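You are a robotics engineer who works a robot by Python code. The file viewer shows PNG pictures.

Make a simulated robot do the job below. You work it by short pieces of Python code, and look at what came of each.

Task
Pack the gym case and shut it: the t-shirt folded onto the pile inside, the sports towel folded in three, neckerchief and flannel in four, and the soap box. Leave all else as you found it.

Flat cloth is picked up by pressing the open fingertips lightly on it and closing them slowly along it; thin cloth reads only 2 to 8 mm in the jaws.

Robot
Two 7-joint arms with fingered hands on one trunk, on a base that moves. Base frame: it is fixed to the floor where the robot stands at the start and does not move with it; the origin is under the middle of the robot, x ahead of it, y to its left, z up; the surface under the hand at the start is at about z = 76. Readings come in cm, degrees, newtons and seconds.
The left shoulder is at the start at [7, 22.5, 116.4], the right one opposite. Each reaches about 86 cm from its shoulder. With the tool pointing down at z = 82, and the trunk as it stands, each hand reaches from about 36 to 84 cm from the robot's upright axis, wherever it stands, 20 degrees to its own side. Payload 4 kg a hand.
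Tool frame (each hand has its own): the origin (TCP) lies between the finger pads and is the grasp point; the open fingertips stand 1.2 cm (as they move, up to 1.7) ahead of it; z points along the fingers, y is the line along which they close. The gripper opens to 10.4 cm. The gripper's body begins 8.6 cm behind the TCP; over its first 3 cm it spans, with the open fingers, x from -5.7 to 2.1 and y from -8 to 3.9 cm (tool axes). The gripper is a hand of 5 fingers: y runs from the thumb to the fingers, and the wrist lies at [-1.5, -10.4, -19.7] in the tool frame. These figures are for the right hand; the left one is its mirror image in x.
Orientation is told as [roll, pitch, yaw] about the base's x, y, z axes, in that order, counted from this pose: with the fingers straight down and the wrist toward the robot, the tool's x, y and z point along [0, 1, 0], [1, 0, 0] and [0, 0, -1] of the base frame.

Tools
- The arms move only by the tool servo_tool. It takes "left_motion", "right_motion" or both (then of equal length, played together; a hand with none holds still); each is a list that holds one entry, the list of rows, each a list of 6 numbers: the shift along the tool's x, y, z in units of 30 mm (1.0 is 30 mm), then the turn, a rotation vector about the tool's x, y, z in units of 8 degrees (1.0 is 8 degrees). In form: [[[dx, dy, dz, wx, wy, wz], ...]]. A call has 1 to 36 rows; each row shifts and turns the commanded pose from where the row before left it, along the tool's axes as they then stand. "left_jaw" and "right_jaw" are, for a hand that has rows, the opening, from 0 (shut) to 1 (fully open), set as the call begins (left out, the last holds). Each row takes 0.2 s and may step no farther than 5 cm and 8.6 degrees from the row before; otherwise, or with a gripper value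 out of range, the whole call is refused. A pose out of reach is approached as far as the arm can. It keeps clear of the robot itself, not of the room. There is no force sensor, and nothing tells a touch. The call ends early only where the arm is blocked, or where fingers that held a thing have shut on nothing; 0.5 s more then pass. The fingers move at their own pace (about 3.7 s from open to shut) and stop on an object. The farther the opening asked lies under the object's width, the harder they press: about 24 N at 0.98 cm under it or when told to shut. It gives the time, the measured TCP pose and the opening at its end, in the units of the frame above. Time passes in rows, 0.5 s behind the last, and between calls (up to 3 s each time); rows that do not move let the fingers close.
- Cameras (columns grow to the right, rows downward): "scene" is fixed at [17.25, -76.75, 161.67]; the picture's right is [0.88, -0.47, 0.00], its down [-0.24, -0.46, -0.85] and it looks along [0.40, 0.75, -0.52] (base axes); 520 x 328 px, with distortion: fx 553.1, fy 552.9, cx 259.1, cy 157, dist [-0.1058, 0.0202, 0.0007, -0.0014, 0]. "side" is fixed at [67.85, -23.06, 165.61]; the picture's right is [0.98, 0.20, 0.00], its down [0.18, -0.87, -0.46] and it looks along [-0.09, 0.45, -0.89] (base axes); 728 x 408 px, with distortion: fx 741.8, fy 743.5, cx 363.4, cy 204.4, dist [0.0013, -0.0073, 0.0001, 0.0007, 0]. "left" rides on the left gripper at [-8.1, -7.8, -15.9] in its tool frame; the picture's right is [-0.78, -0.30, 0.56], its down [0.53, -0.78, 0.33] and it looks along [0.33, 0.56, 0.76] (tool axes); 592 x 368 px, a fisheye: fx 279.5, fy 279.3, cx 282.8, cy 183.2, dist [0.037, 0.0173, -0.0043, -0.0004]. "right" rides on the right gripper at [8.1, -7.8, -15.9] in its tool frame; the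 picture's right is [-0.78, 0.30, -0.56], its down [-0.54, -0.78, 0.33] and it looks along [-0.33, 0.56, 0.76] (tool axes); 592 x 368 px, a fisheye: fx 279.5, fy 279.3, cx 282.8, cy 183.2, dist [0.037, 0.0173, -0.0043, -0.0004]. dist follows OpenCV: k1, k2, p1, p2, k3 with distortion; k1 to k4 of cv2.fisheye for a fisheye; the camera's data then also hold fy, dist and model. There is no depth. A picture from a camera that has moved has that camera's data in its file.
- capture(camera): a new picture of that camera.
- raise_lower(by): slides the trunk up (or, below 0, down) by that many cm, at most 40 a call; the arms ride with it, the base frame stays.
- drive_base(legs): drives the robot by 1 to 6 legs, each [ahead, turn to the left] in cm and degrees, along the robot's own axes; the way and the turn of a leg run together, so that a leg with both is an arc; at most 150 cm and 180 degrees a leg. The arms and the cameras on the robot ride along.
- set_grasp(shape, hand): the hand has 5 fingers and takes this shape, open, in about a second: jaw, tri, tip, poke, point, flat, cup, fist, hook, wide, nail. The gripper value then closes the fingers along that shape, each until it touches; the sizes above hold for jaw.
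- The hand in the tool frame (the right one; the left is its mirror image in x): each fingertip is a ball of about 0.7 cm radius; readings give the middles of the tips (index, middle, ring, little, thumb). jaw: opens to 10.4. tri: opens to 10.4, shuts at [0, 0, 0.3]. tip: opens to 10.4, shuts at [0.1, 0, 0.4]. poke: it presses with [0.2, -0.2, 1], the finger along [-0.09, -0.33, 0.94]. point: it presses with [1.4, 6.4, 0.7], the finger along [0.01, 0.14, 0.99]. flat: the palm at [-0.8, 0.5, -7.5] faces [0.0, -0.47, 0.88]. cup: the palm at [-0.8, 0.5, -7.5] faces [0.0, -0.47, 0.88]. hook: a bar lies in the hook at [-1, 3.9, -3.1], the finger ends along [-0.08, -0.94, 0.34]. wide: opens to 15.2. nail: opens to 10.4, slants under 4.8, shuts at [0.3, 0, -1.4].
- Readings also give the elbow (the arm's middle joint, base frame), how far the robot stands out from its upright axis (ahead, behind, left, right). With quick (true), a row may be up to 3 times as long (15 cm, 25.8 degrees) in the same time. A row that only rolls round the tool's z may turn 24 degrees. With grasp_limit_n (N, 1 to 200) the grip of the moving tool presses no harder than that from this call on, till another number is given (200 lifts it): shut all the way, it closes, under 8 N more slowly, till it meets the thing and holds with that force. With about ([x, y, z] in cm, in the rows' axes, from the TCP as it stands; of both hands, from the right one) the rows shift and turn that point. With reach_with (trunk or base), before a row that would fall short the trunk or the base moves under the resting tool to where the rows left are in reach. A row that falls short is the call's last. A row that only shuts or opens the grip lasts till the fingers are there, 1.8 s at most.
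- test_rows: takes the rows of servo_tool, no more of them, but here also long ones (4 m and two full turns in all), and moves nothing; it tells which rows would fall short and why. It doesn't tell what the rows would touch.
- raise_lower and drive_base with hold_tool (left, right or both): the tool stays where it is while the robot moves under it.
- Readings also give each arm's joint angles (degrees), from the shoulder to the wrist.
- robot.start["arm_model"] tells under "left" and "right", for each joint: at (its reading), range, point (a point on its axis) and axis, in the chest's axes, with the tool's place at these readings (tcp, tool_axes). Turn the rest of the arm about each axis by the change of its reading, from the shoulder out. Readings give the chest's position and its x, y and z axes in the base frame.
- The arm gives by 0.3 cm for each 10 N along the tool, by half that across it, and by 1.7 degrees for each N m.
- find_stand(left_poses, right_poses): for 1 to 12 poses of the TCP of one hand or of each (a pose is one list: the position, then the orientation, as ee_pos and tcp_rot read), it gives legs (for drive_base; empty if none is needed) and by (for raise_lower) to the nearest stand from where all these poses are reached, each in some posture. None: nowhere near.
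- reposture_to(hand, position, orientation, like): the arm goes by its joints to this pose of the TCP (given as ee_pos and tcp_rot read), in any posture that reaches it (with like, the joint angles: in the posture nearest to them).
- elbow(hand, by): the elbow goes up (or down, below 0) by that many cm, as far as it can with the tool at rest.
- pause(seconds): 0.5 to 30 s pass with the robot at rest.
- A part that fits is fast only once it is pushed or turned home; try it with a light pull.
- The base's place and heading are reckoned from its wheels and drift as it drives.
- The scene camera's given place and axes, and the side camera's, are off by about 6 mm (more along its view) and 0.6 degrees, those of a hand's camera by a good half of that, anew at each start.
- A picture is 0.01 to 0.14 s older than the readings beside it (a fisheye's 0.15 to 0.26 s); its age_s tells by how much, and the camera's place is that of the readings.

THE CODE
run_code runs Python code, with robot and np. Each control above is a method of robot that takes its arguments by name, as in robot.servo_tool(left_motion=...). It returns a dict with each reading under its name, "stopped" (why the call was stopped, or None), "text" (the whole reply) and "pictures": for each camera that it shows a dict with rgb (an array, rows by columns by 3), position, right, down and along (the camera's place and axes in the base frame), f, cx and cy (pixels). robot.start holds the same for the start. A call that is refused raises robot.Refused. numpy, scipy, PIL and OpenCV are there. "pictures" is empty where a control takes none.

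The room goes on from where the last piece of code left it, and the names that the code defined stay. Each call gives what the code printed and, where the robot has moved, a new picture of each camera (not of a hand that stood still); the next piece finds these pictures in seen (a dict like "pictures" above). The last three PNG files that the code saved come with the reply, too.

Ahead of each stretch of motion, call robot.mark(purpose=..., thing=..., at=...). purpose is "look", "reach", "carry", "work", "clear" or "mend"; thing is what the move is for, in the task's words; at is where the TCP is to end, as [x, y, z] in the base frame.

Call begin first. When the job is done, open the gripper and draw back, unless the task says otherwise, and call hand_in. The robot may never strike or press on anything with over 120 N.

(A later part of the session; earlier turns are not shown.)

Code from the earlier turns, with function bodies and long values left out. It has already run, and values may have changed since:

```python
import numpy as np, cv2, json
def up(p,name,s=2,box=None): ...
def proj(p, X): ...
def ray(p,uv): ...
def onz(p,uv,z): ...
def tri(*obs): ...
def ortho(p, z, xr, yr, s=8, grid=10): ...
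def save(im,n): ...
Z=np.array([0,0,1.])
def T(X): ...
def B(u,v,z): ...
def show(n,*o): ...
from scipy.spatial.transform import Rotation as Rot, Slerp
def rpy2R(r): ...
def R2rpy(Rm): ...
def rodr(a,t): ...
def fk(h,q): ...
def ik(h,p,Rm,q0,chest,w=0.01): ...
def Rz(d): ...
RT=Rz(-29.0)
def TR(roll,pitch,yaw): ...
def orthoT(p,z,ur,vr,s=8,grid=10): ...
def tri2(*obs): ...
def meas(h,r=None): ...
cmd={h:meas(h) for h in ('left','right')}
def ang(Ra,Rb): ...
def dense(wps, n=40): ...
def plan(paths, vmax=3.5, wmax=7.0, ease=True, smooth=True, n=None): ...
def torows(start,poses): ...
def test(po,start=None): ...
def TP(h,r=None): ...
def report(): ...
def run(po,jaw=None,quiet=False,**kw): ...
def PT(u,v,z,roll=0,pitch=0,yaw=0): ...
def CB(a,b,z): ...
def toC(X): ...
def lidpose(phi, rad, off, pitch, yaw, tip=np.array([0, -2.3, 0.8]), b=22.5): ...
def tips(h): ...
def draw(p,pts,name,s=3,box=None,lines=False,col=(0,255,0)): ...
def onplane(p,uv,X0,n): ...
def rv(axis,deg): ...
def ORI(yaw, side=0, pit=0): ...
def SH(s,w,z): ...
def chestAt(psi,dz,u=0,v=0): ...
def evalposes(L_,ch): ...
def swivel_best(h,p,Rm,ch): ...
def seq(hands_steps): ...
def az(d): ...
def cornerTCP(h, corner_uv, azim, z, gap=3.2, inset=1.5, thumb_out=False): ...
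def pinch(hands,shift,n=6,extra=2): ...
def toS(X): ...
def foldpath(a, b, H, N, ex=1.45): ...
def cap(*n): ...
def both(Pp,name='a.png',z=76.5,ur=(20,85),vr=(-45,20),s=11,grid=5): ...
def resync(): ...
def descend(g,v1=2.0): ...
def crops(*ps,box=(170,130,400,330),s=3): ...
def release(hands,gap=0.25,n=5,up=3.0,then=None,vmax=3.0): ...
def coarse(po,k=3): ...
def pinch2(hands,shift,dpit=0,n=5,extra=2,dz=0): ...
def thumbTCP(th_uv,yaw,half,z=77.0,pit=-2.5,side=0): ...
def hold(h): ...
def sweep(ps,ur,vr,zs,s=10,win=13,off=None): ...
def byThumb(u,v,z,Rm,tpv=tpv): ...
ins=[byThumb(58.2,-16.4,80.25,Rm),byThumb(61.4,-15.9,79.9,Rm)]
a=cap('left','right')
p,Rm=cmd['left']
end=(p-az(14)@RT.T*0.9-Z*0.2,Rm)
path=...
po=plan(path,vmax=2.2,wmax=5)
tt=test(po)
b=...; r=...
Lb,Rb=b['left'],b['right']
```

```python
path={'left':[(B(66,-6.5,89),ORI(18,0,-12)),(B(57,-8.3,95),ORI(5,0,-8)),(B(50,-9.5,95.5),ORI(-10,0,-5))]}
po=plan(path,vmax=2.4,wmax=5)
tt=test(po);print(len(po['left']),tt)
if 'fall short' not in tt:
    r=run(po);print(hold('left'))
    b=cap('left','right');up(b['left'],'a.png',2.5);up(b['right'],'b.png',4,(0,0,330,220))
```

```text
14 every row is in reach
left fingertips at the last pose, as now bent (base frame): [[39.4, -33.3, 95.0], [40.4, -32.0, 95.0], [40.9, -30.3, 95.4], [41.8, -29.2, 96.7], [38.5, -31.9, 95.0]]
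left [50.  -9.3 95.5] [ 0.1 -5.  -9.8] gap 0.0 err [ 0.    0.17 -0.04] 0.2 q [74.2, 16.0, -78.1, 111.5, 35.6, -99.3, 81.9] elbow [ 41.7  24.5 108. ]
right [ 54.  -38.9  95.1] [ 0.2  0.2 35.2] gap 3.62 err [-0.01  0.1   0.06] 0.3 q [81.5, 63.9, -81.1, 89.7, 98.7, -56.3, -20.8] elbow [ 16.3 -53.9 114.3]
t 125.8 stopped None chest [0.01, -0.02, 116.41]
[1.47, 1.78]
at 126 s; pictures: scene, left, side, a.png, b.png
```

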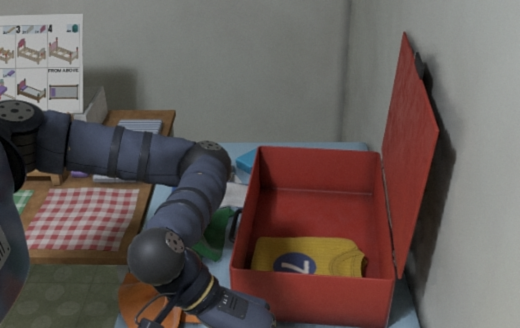

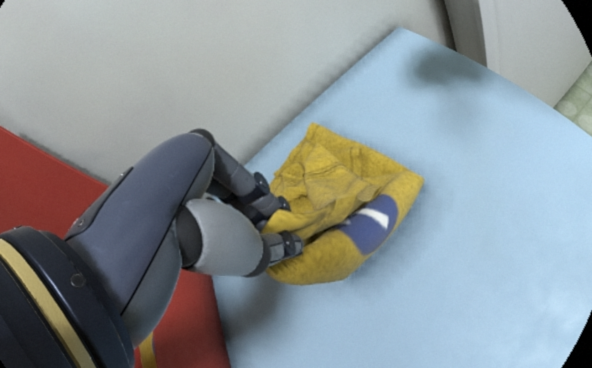

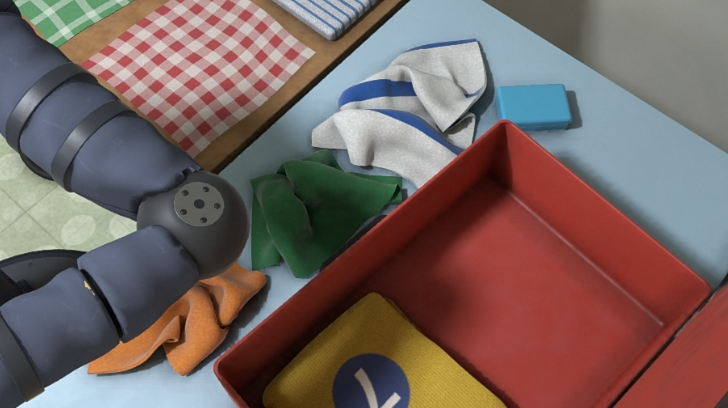

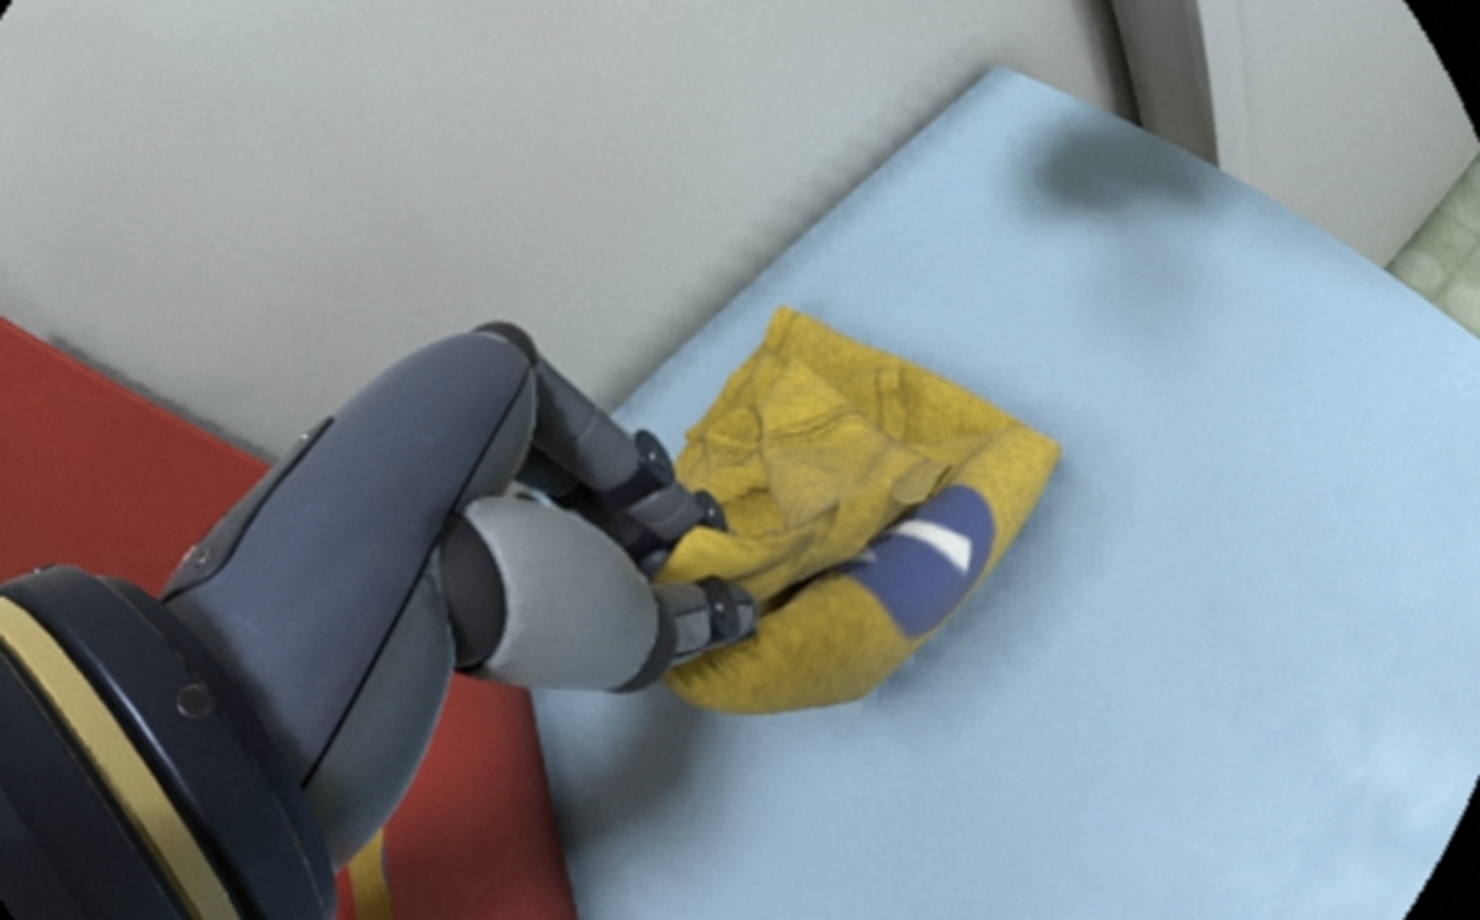

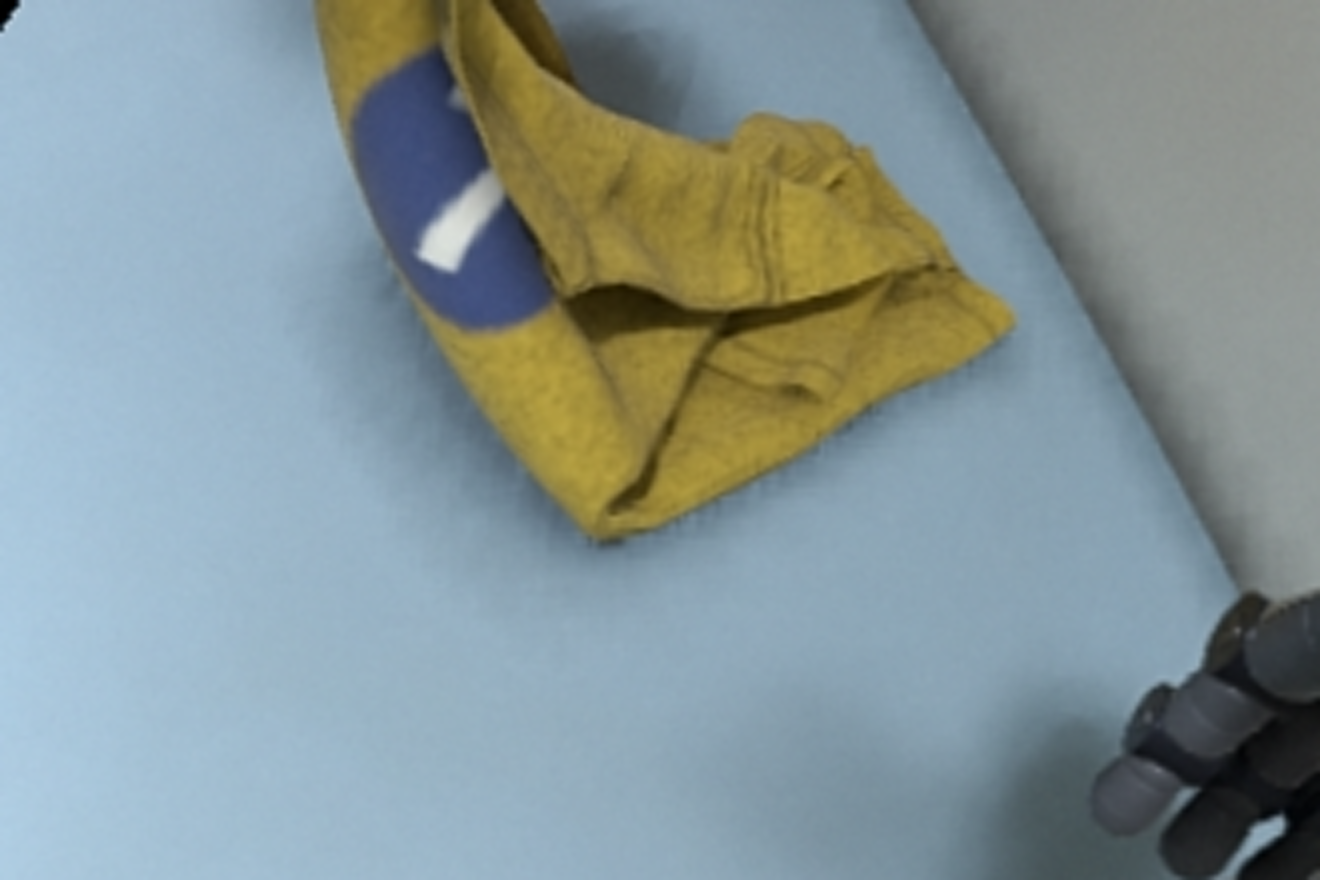

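```python
Lb,Rb=b['left'],b['right']
show('collar tip',(Lb,(364,201)),(Rb,(141.3,74.3)))
show('collar tip2',(Lb,(379,186)),(Rb,(141.3,74.3)))
show('seam end',(Lb,(340,164)),(Rb,(193.7,76)))
show('sleeve tip',(Lb,(318,142)),(Rb,(237,67)))
show('hem R',(Lb,(312,123)),(Rb,(253.5,80)))
show('fold R',(Lb,(424,179)),(Rb,(151,135)))
show('7 foot',(Lb,(387,222)),(Rb,(109,66)))
up(Lb,'a.png',8,(255,110,435,295));up(Rb,'b.png',7,(70,0,270,150))
```

```text
collar tip [ 41.81 -39.48  81.37] [0.4, 0.4] table [ 55.7 -14.3  81.4]
collar tip2 [ 39.43 -40.88  84.42] [0.28, 0.28] table [ 54.3 -16.6  84.4]
seam end [ 48.67 -43.87  79.7 ] [0.2, 0.2] table [ 63.8 -14.8  79.7]
sleeve tip [ 55.51 -47.13  79.45] [0.69, 0.69] table [ 71.4 -14.3  79.4]
hem R [ 59.12 -50.72  77.7 ] [0.21, 0.21] table [ 76.3 -15.7  77.7]
fold R [ 37.44 -45.52  77.8 ] [0.02, 0.02] table [ 54.8 -21.7  77.8]
7 foot [ 37.13 -37.6   84.58] [0.11, 0.11] table [ 50.7 -14.9  84.6]
at 126 s; pictures: a.png, b.png
```

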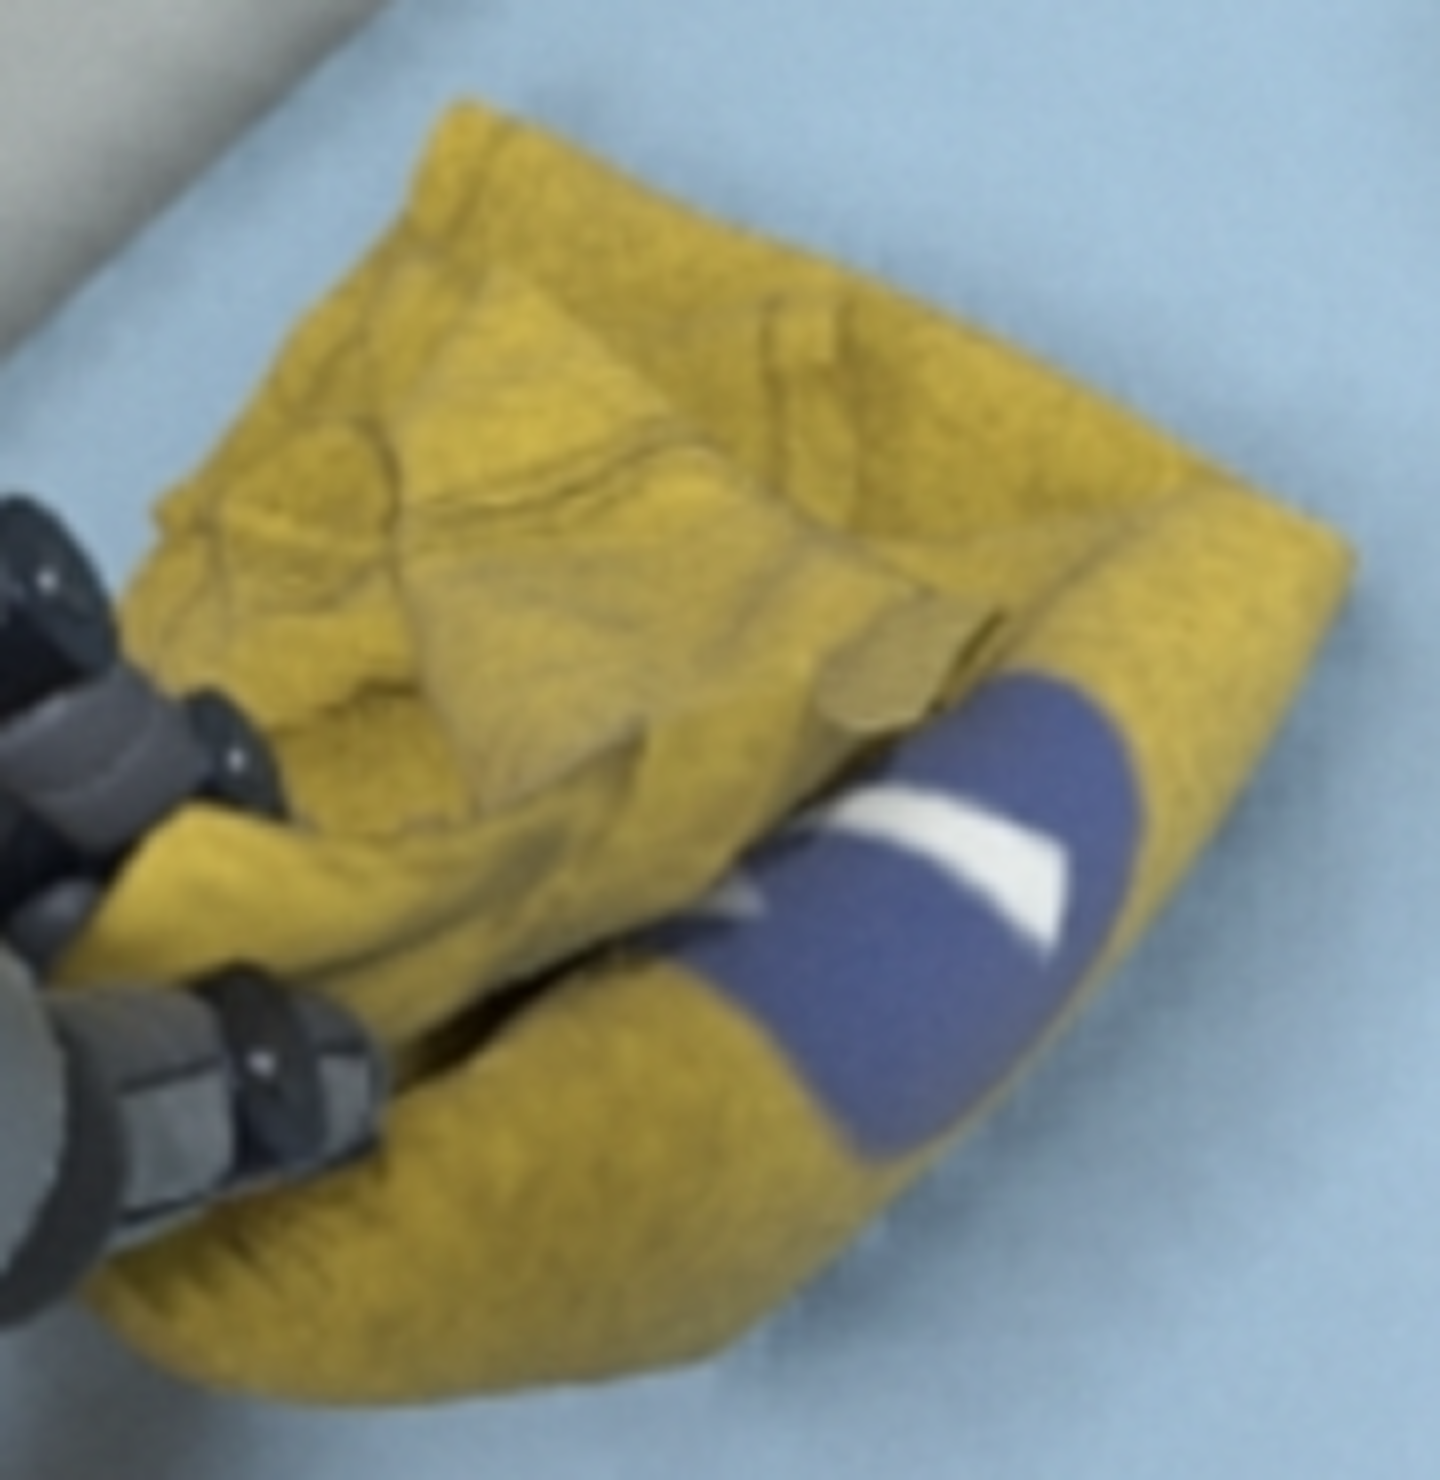

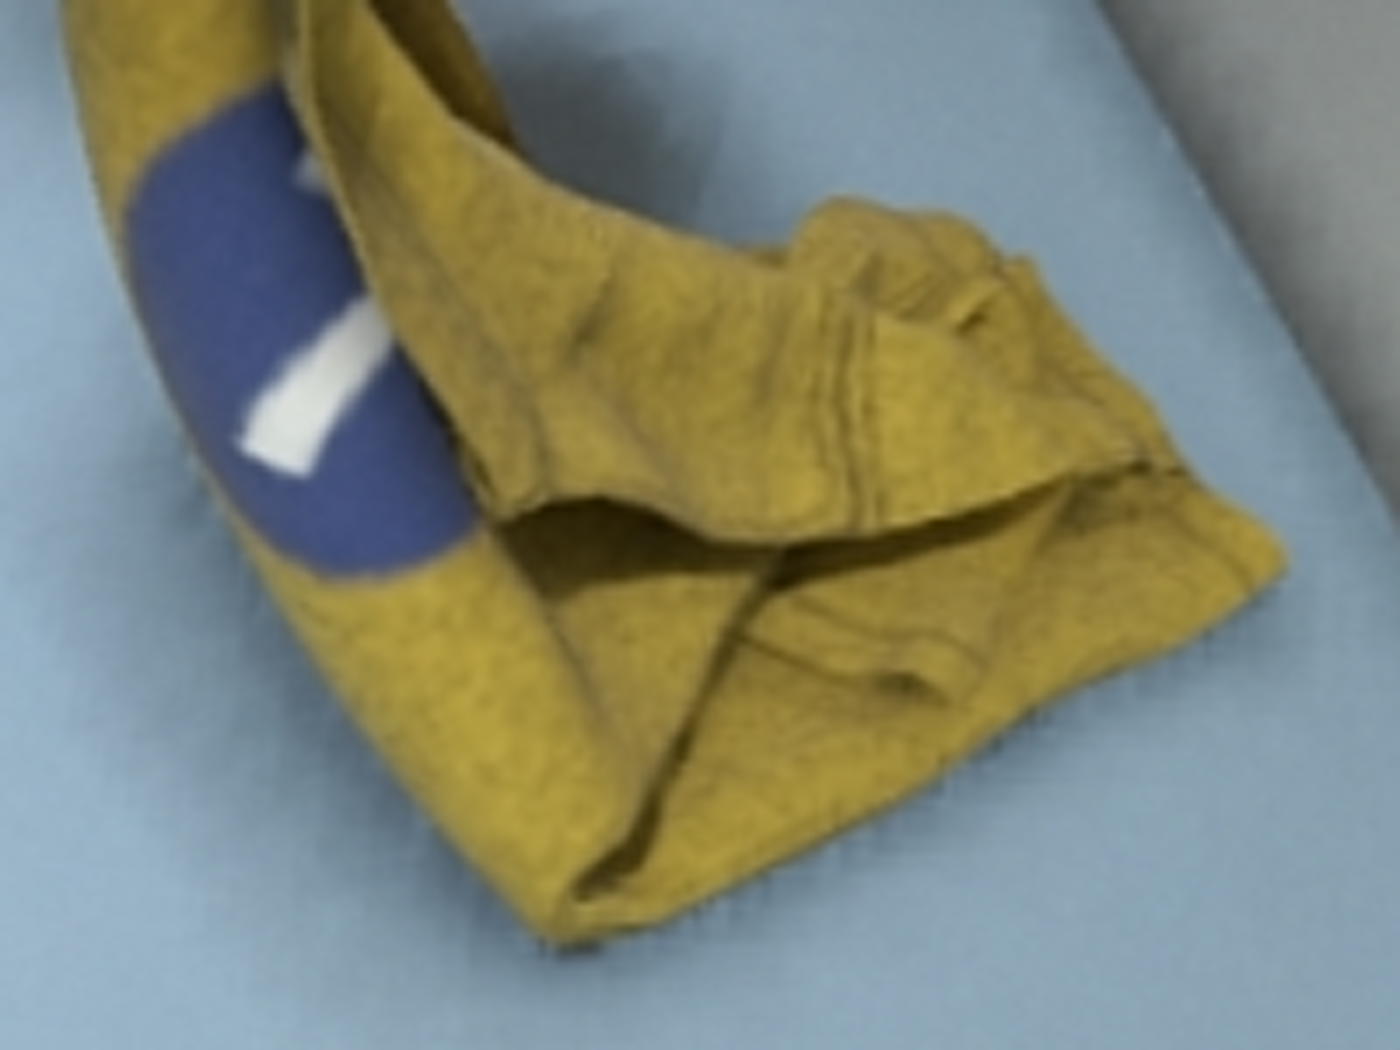

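```python
Rm=ORI(76,0,-64);tpv=np.array([0,-2.25,0.3])
pre=byThumb(56.2,-19.6,81.6,Rm,tpv)
po=plan({'right':[(B(55,-29,89),ORI(62,0,-42)),pre]},wmax=6.5)
tt=test({'right':po['right']+[byThumb(57.4,-14,81.8,Rm,tpv)]});print(len(po['right']),tt)
if 'fall short' not in tt:
    r=run(po,{'right':0.29})
    b2=cap('left','right');up(b2['left'],'a.png',2.5);up(b2['right'],'b.png',2.5)
```

```text
14 every row is in reach
right fingertips at the last pose, as now bent (base frame): [[44.5, -38.0, 86.1], [45.8, -39.1, 86.1], [46.7, -40.5, 86.3], [47.1, -42.2, 87.0], [43.3, -40.1, 81.4]]
left [50.  -9.4 95.5] [ 0.  -5.  -9.8] gap 0.0 err [ 0.03  0.13 -0.04] 0.2 q [74.2, 15.9, -78.0, 111.3, 35.7, -99.3, 81.9] elbow [ 41.7  24.4 108. ]
right [ 56.4 -18.8  83.8] [ -0.3 -64.2  76.3] gap 3.05 err [0.01 0.07 0.07] 0.2 q [39.7, 22.0, -33.1, 41.0, 141.6, -84.4, -108.7] elbow [ 23.4 -37.2  93.6]
t 129.9 stopped None chest [-0.02, -0.04, 116.35]
at 130 s; pictures: scene, right, side, a.png, b.png
```

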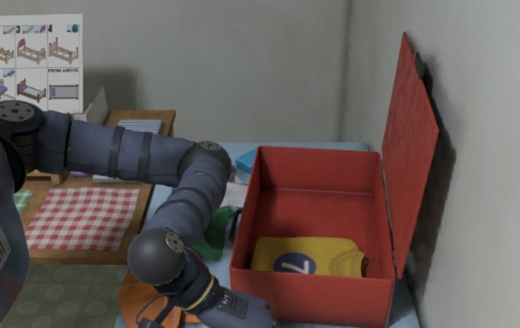

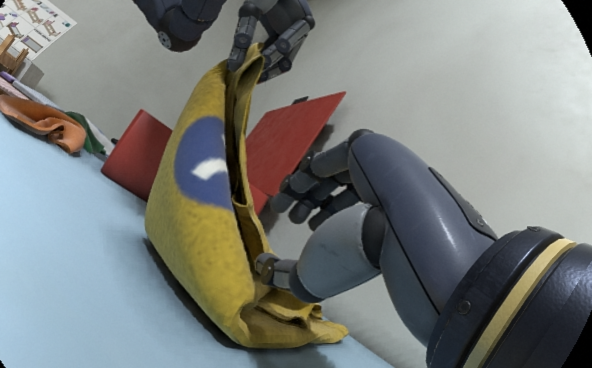

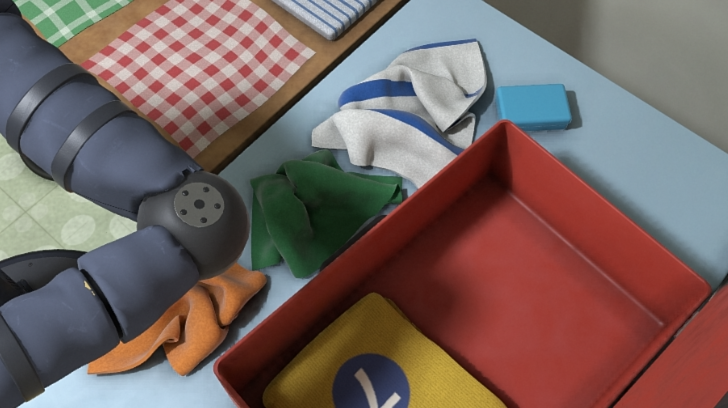

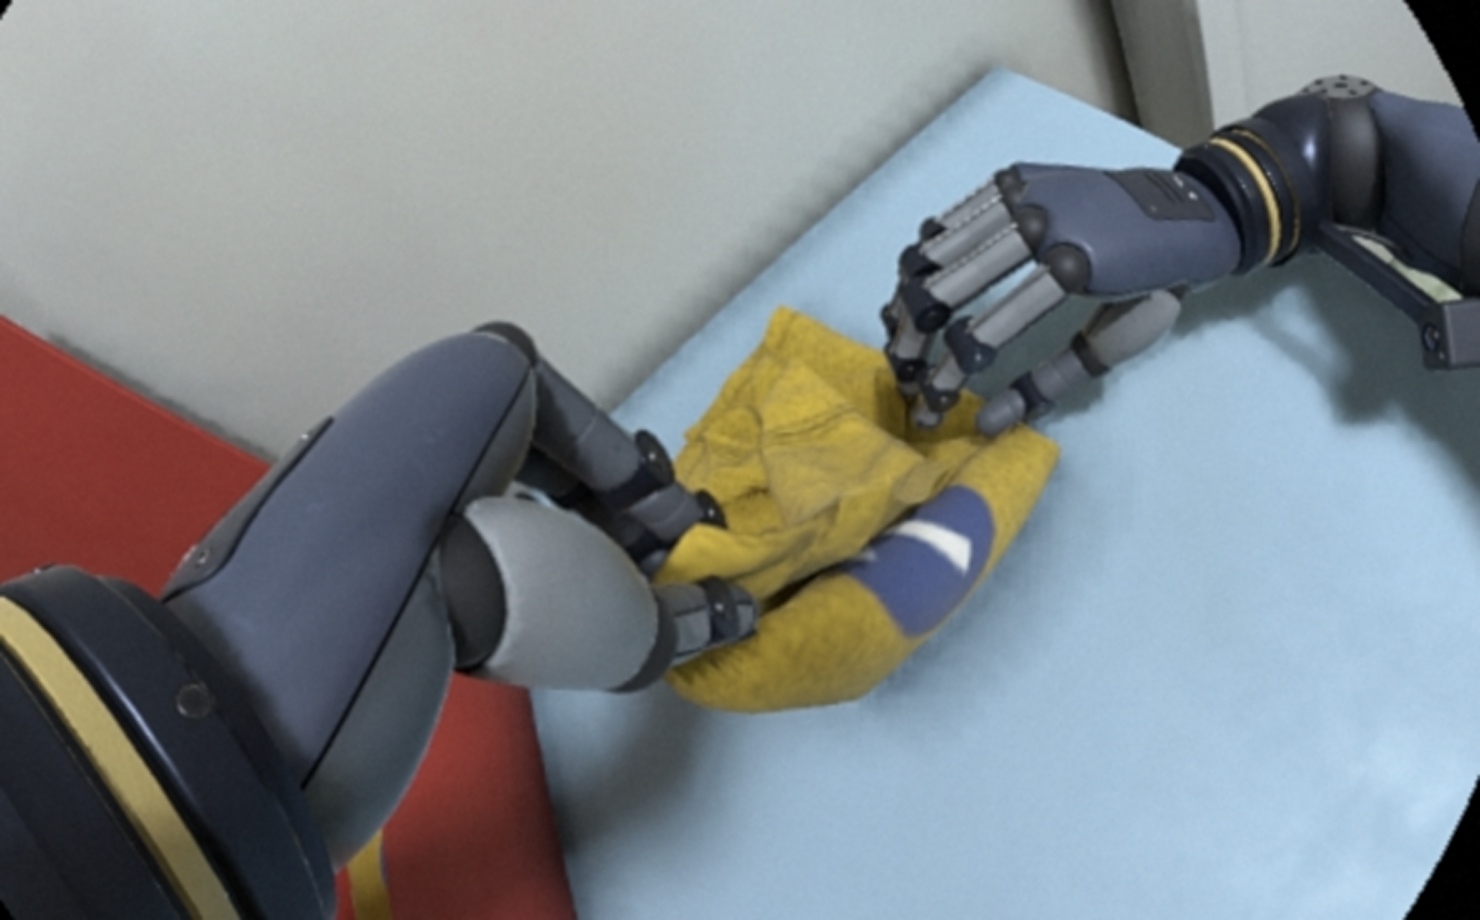

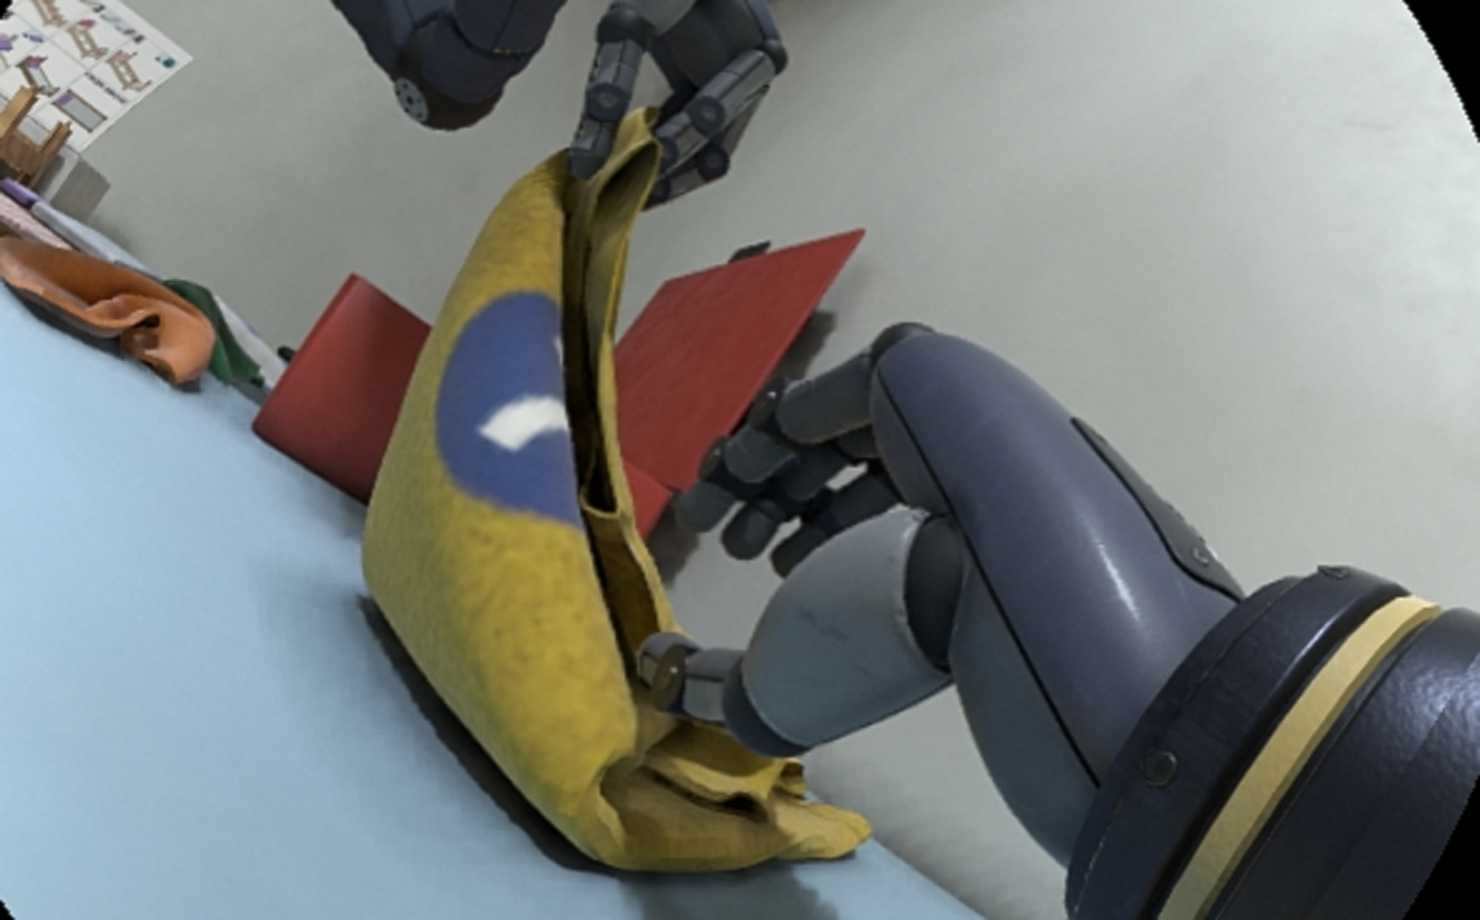

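```python
Rc=b2['right']
d=[ray(Rc,np.array(p_)/2.5)[1] for p_ in [(605,350),(620,510),(668,625)]]
n=np.cross(d[0],d[2]);n/=np.linalg.norm(n);print('normal',(RT.T@n).round(2),T(Rc['position']))
show('collar tip',(Lb,(379,186)),(Rb,(141.3,74.3)),(Rc,(233,200)))
show('collar tip',(Lb,(379,186)),(Rc,(233,200)))
show('collar seam end',(Lb,(371,183)),(Rb,(148,71.5)),(Rc,(247,206)))
show('edge',(Rb,(165,73)),(Rc,(262,238)))
show('disc corner',(Lb,(381,194)),(Rb,(138,76)),(Rc,(233.5,212)))
up(Rc,'a.png',8,(180,140,340,320))
```

```text
normal [-0.59  0.41 -0.7 ] [ 44.2 -34.   83.6]
collar tip [ 39.24 -40.53  84.28] [0.66, 0.24, 0.8] table [ 54.  -16.4  84.3]
collar tip [ 39.24 -40.38  84.38] [0.72, 0.72] table [ 53.9 -16.3  84.4]
collar seam end [ 40.33 -40.8   84.32] [0.49, 0.26, 0.48] table [ 55.1 -16.1  84.3]
edge [ 42.81 -41.74  82.71] [0.19, 0.19] table [ 57.7 -15.8  82.7]
disc corner [ 39.41 -40.31  83.41] [0.25, 0.06, 0.2] table [ 54.  -16.1  83.4]
at 130 s; pictures: a.png
```

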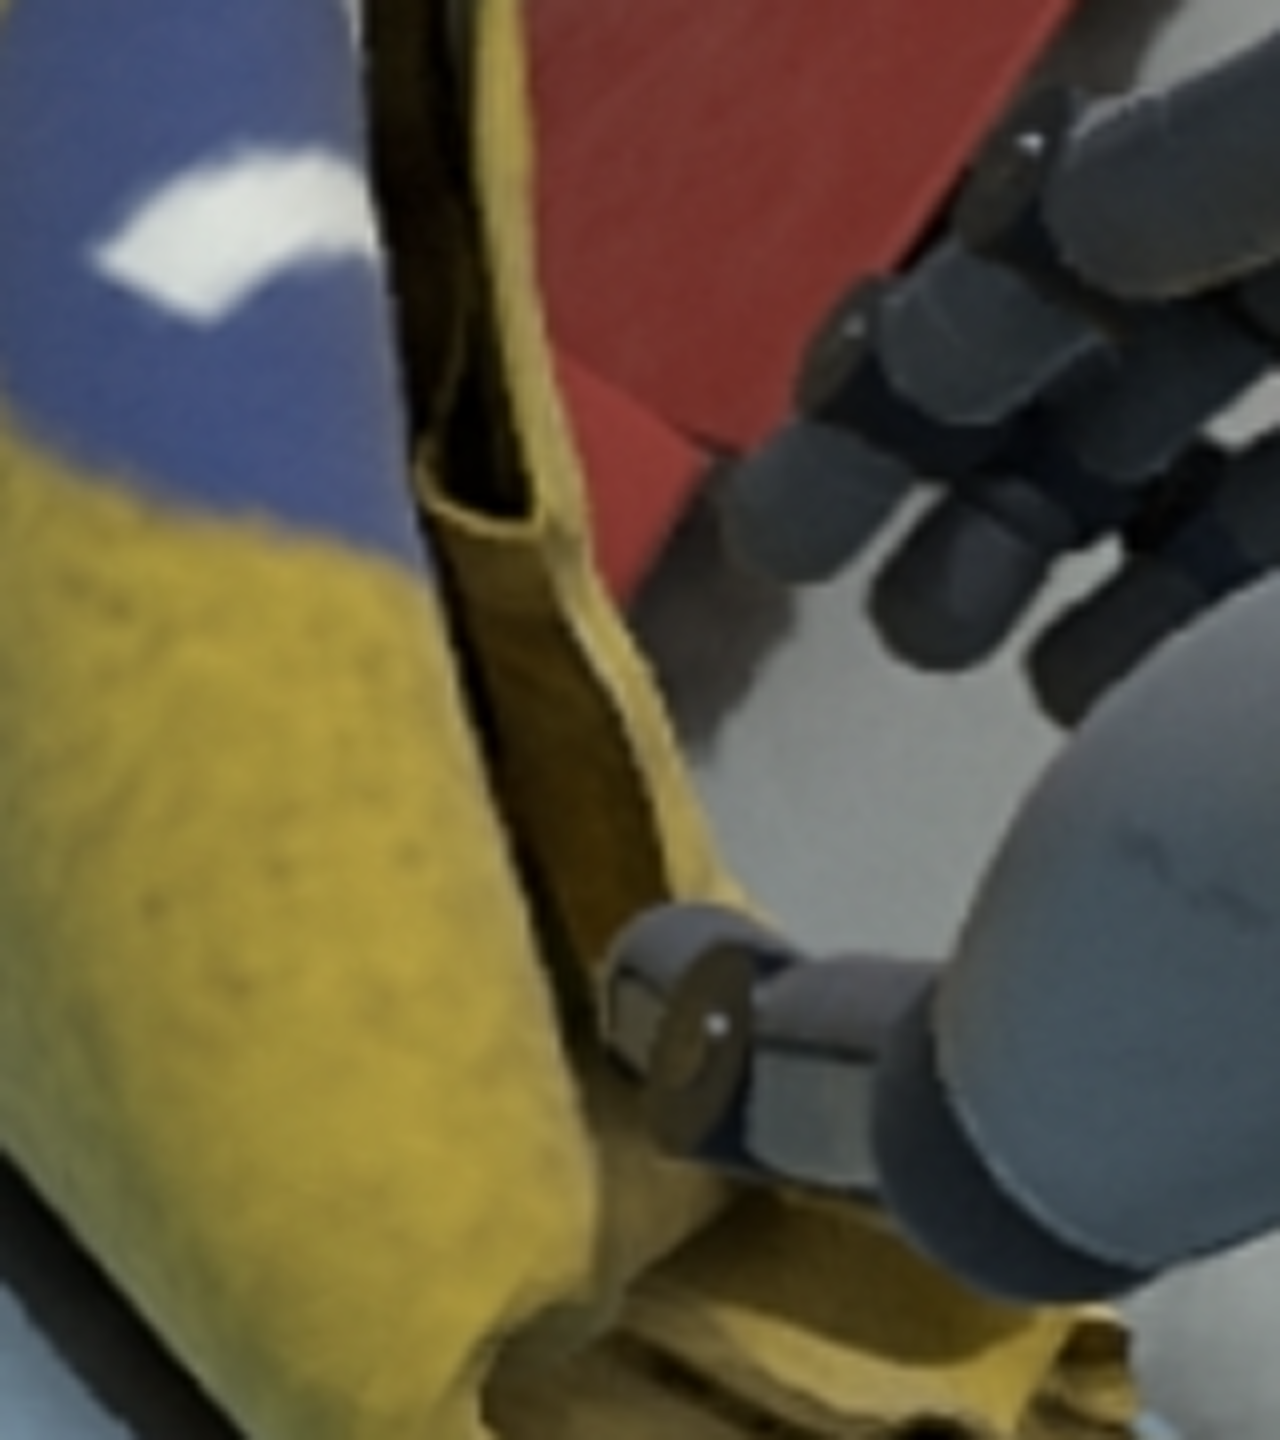

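```python
o,dd=ray(Rc,(249,228));M=o+dd*22.2;print(T(M))
zt=np.array([0.35,0.87,-0.34]);zt/=np.linalg.norm(zt);yt=np.array([0.59,-0.41,0.70]);yt-=zt*(yt@zt);yt/=np.linalg.norm(yt)
Rm=RT@np.array([np.cross(yt,zt),yt,zt]).T
print(R2rpy(RT.T@Rm))
ins=(RT@np.array([0.35,0.92,-0.15]))
w=[(M-ins*2.0-Rm@tpv,Rm),(M+ins*2.1-Rm@tpv,Rm)]
po=seq([({'right':[w[0]]},dict(vmax=1.5,wmax=7)),({'right':[w[1]]},dict(vmax=1.1))])
tt=test(po);print(len(po['right']),tt)
if 'fall short' not in tt:
    r=run(po)
    a=cap('left','right');save(np.hstack([crops(a['left'],box=(260,90,490,290)),crops(a['right'],box=(150,110,380,310))]),'a.png')
```

```text
[ 56.2 -15.3  82.9]
[ 64.42468685 -37.85506744  -5.54764076]
14 every row is in reach
right fingertips at the last pose, as now bent (base frame): [[46.2, -40.7, 85.7], [46.6, -41.9, 84.5], [46.7, -43.2, 83.5], [46.2, -45.0, 82.9], [43.3, -39.2, 82.5]]
left [50.1 -9.3 95.4] [ 0.  -4.9 -9.8] gap 0.0 err [ 0.06  0.16 -0.06] 0.2 q [74.2, 15.9, -78.0, 111.3, 35.7, -99.3, 81.9] elbow [ 41.7  24.4 108. ]
right [ 58.6 -13.6  84. ] [ 64.5 -38.1  -5.4] gap 3.05 err [ 0.05  0.17 -0.01] 0.3 q [18.8, 22.0, -27.5, 76.6, 137.6, -31.1, -64.0] elbow [ 14.  -36.2  87.6]
t 133.4 stopped None chest [0.03, -0.03, 116.35]
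at 133 s; pictures: scene, right, side, a.png
```

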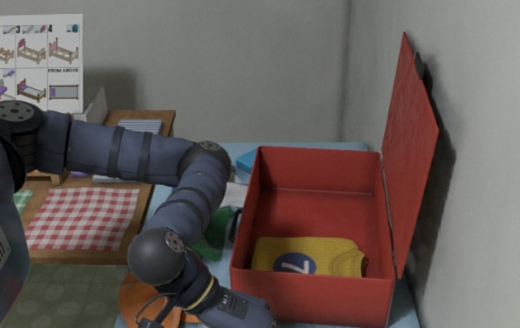

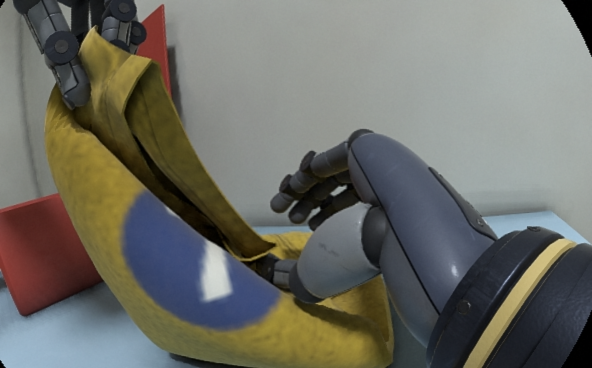

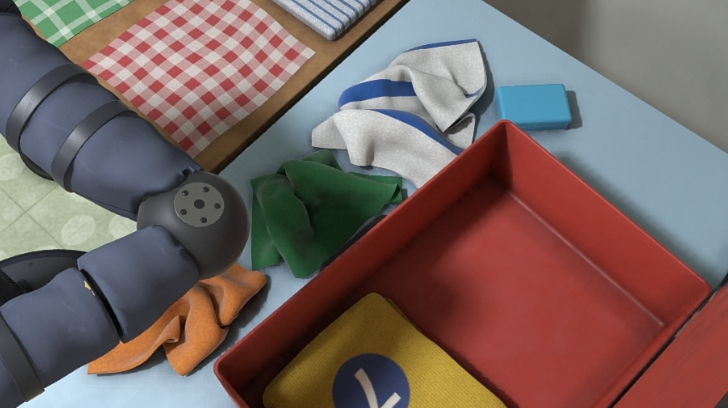

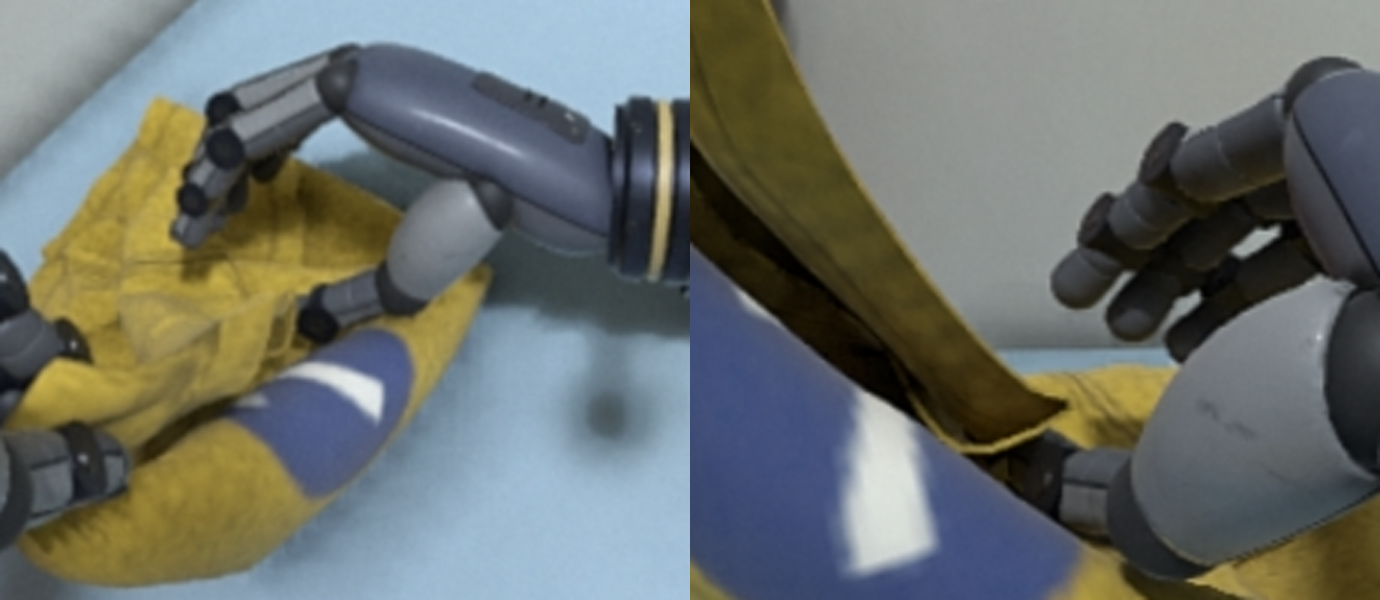

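```python
p,Rm=cmd['right'];end=p-Rm[:,1]*0.6
r=run({'right':[(p+(end-p)*min(1,(i+1)/5),Rm) for i in range(8)]},{'right':0.0},quiet=True);print(hold('right'),r['right_fingertips'])
path={'right':[(B(55.5,-17.5,89),Rot.from_matrix([Rm,ORI(40,10,-10)]).mean().as_matrix()),(B(51.0,-21.5,97),ORI(35,10,-10))],'left':[(B(49.5,-9.3,95.5),ORI(-12,-4,-6)),(B(48.8,-9.3,95.3),ORI(-14,-8,-8))]}
po=plan(path,vmax=2.0,wmax=6)
tt=test(po);print(len(po['left']),tt)
if 'fall short' not in tt and min(hold('right'))>1.25:
    r=run(po);print(hold('left'),hold('right'))
    b=cap('left','right');up(b['left'],'a.png',2.5);up(b['right'],'b.png',2.5)
```

```text
[0.87, 1.08] [[0.62, 0.34, 0.42], [-1.18, 0.0, 0.44], [-2.73, -0.07, 0.11], [-4.17, 0.22, -1.3], [-0.11, -0.12, 0.33]]
12 every row is in reach
left fingertips at the last pose, as now bent (base frame): [[38.4, -32.6, 94.9], [39.4, -31.4, 94.7], [40.1, -29.7, 94.8], [41.1, -28.5, 95.9], [37.6, -31.3, 94.8]]
right fingertips at the last pose, as now bent (base frame): [[34.5, -42.6, 96.8], [34.4, -44.4, 96.4], [34.5, -46.1, 96.5], [34.7, -47.8, 97.6], [34.4, -43.5, 96.8]]
at 136 s; pictures: scene, right, side
```

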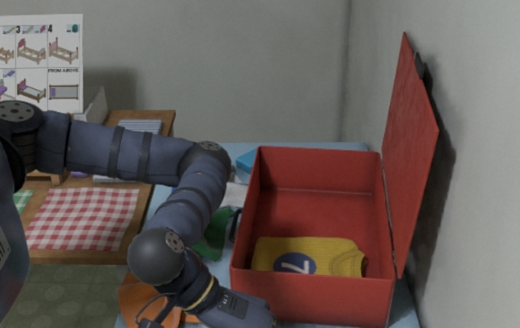

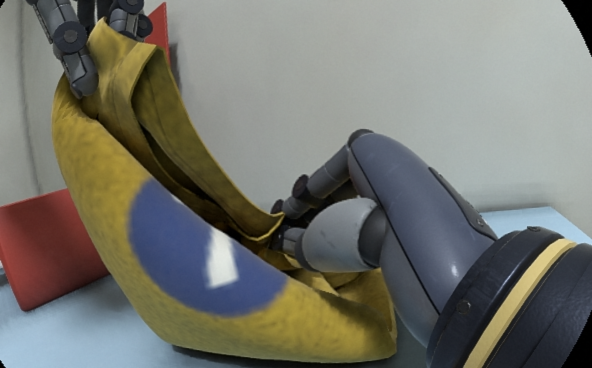

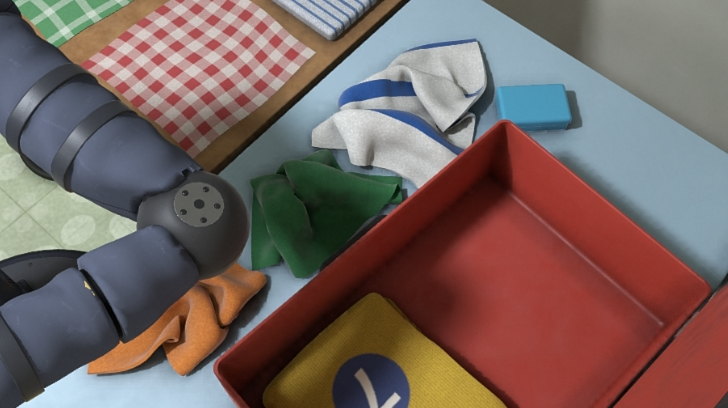

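```python
a=cap('left','right');save(np.hstack([crops(a['left'],box=(290,120,450,260),s=5),crops(a['right'],box=(200,160,360,300),s=5)]),'a.png')
```

```text
at 136 s; pictures: a.png
```

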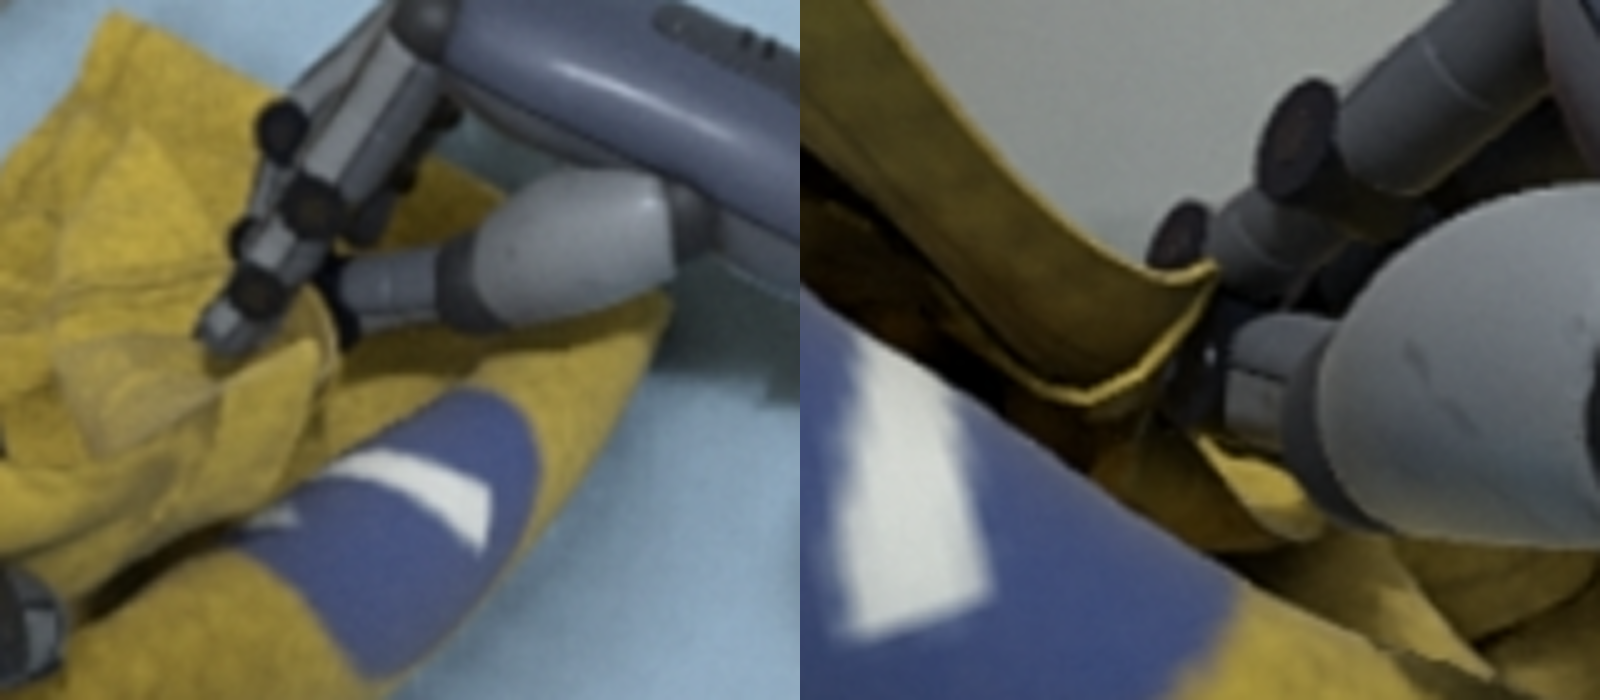

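```python
r=run(po);print(hold('left'),hold('right'))
b=cap('left','right');up(b['left'],'a.png',2.5);up(b['right'],'b.png',2.5)
```

```text
left [48.9 -9.2 95.2] [ -8.3  -7.8 -12.9] gap 0.0 err [ 0.05  0.1  -0.05] 0.3 q [70.8, 22.1, -77.1, 118.6, 32.4, -90.9, 84.1] elbow [ 40.7  28.1 106.5]
right [ 51.  -21.4  97. ] [10.2 -9.7 33.1] gap 0.0 err [0.03 0.14 0.02] 0.2 q [80.1, 59.5, -81.7, 110.8, 86.0, -43.9, 12.6] elbow [ 18.5 -52.8 113.5]
t 138.6 stopped None chest [0.04, -0.01, 116.35]
[1.47, 1.78] [1.08, 1.24]
at 139 s; pictures: scene, right, left, side, a.png, b.png
```

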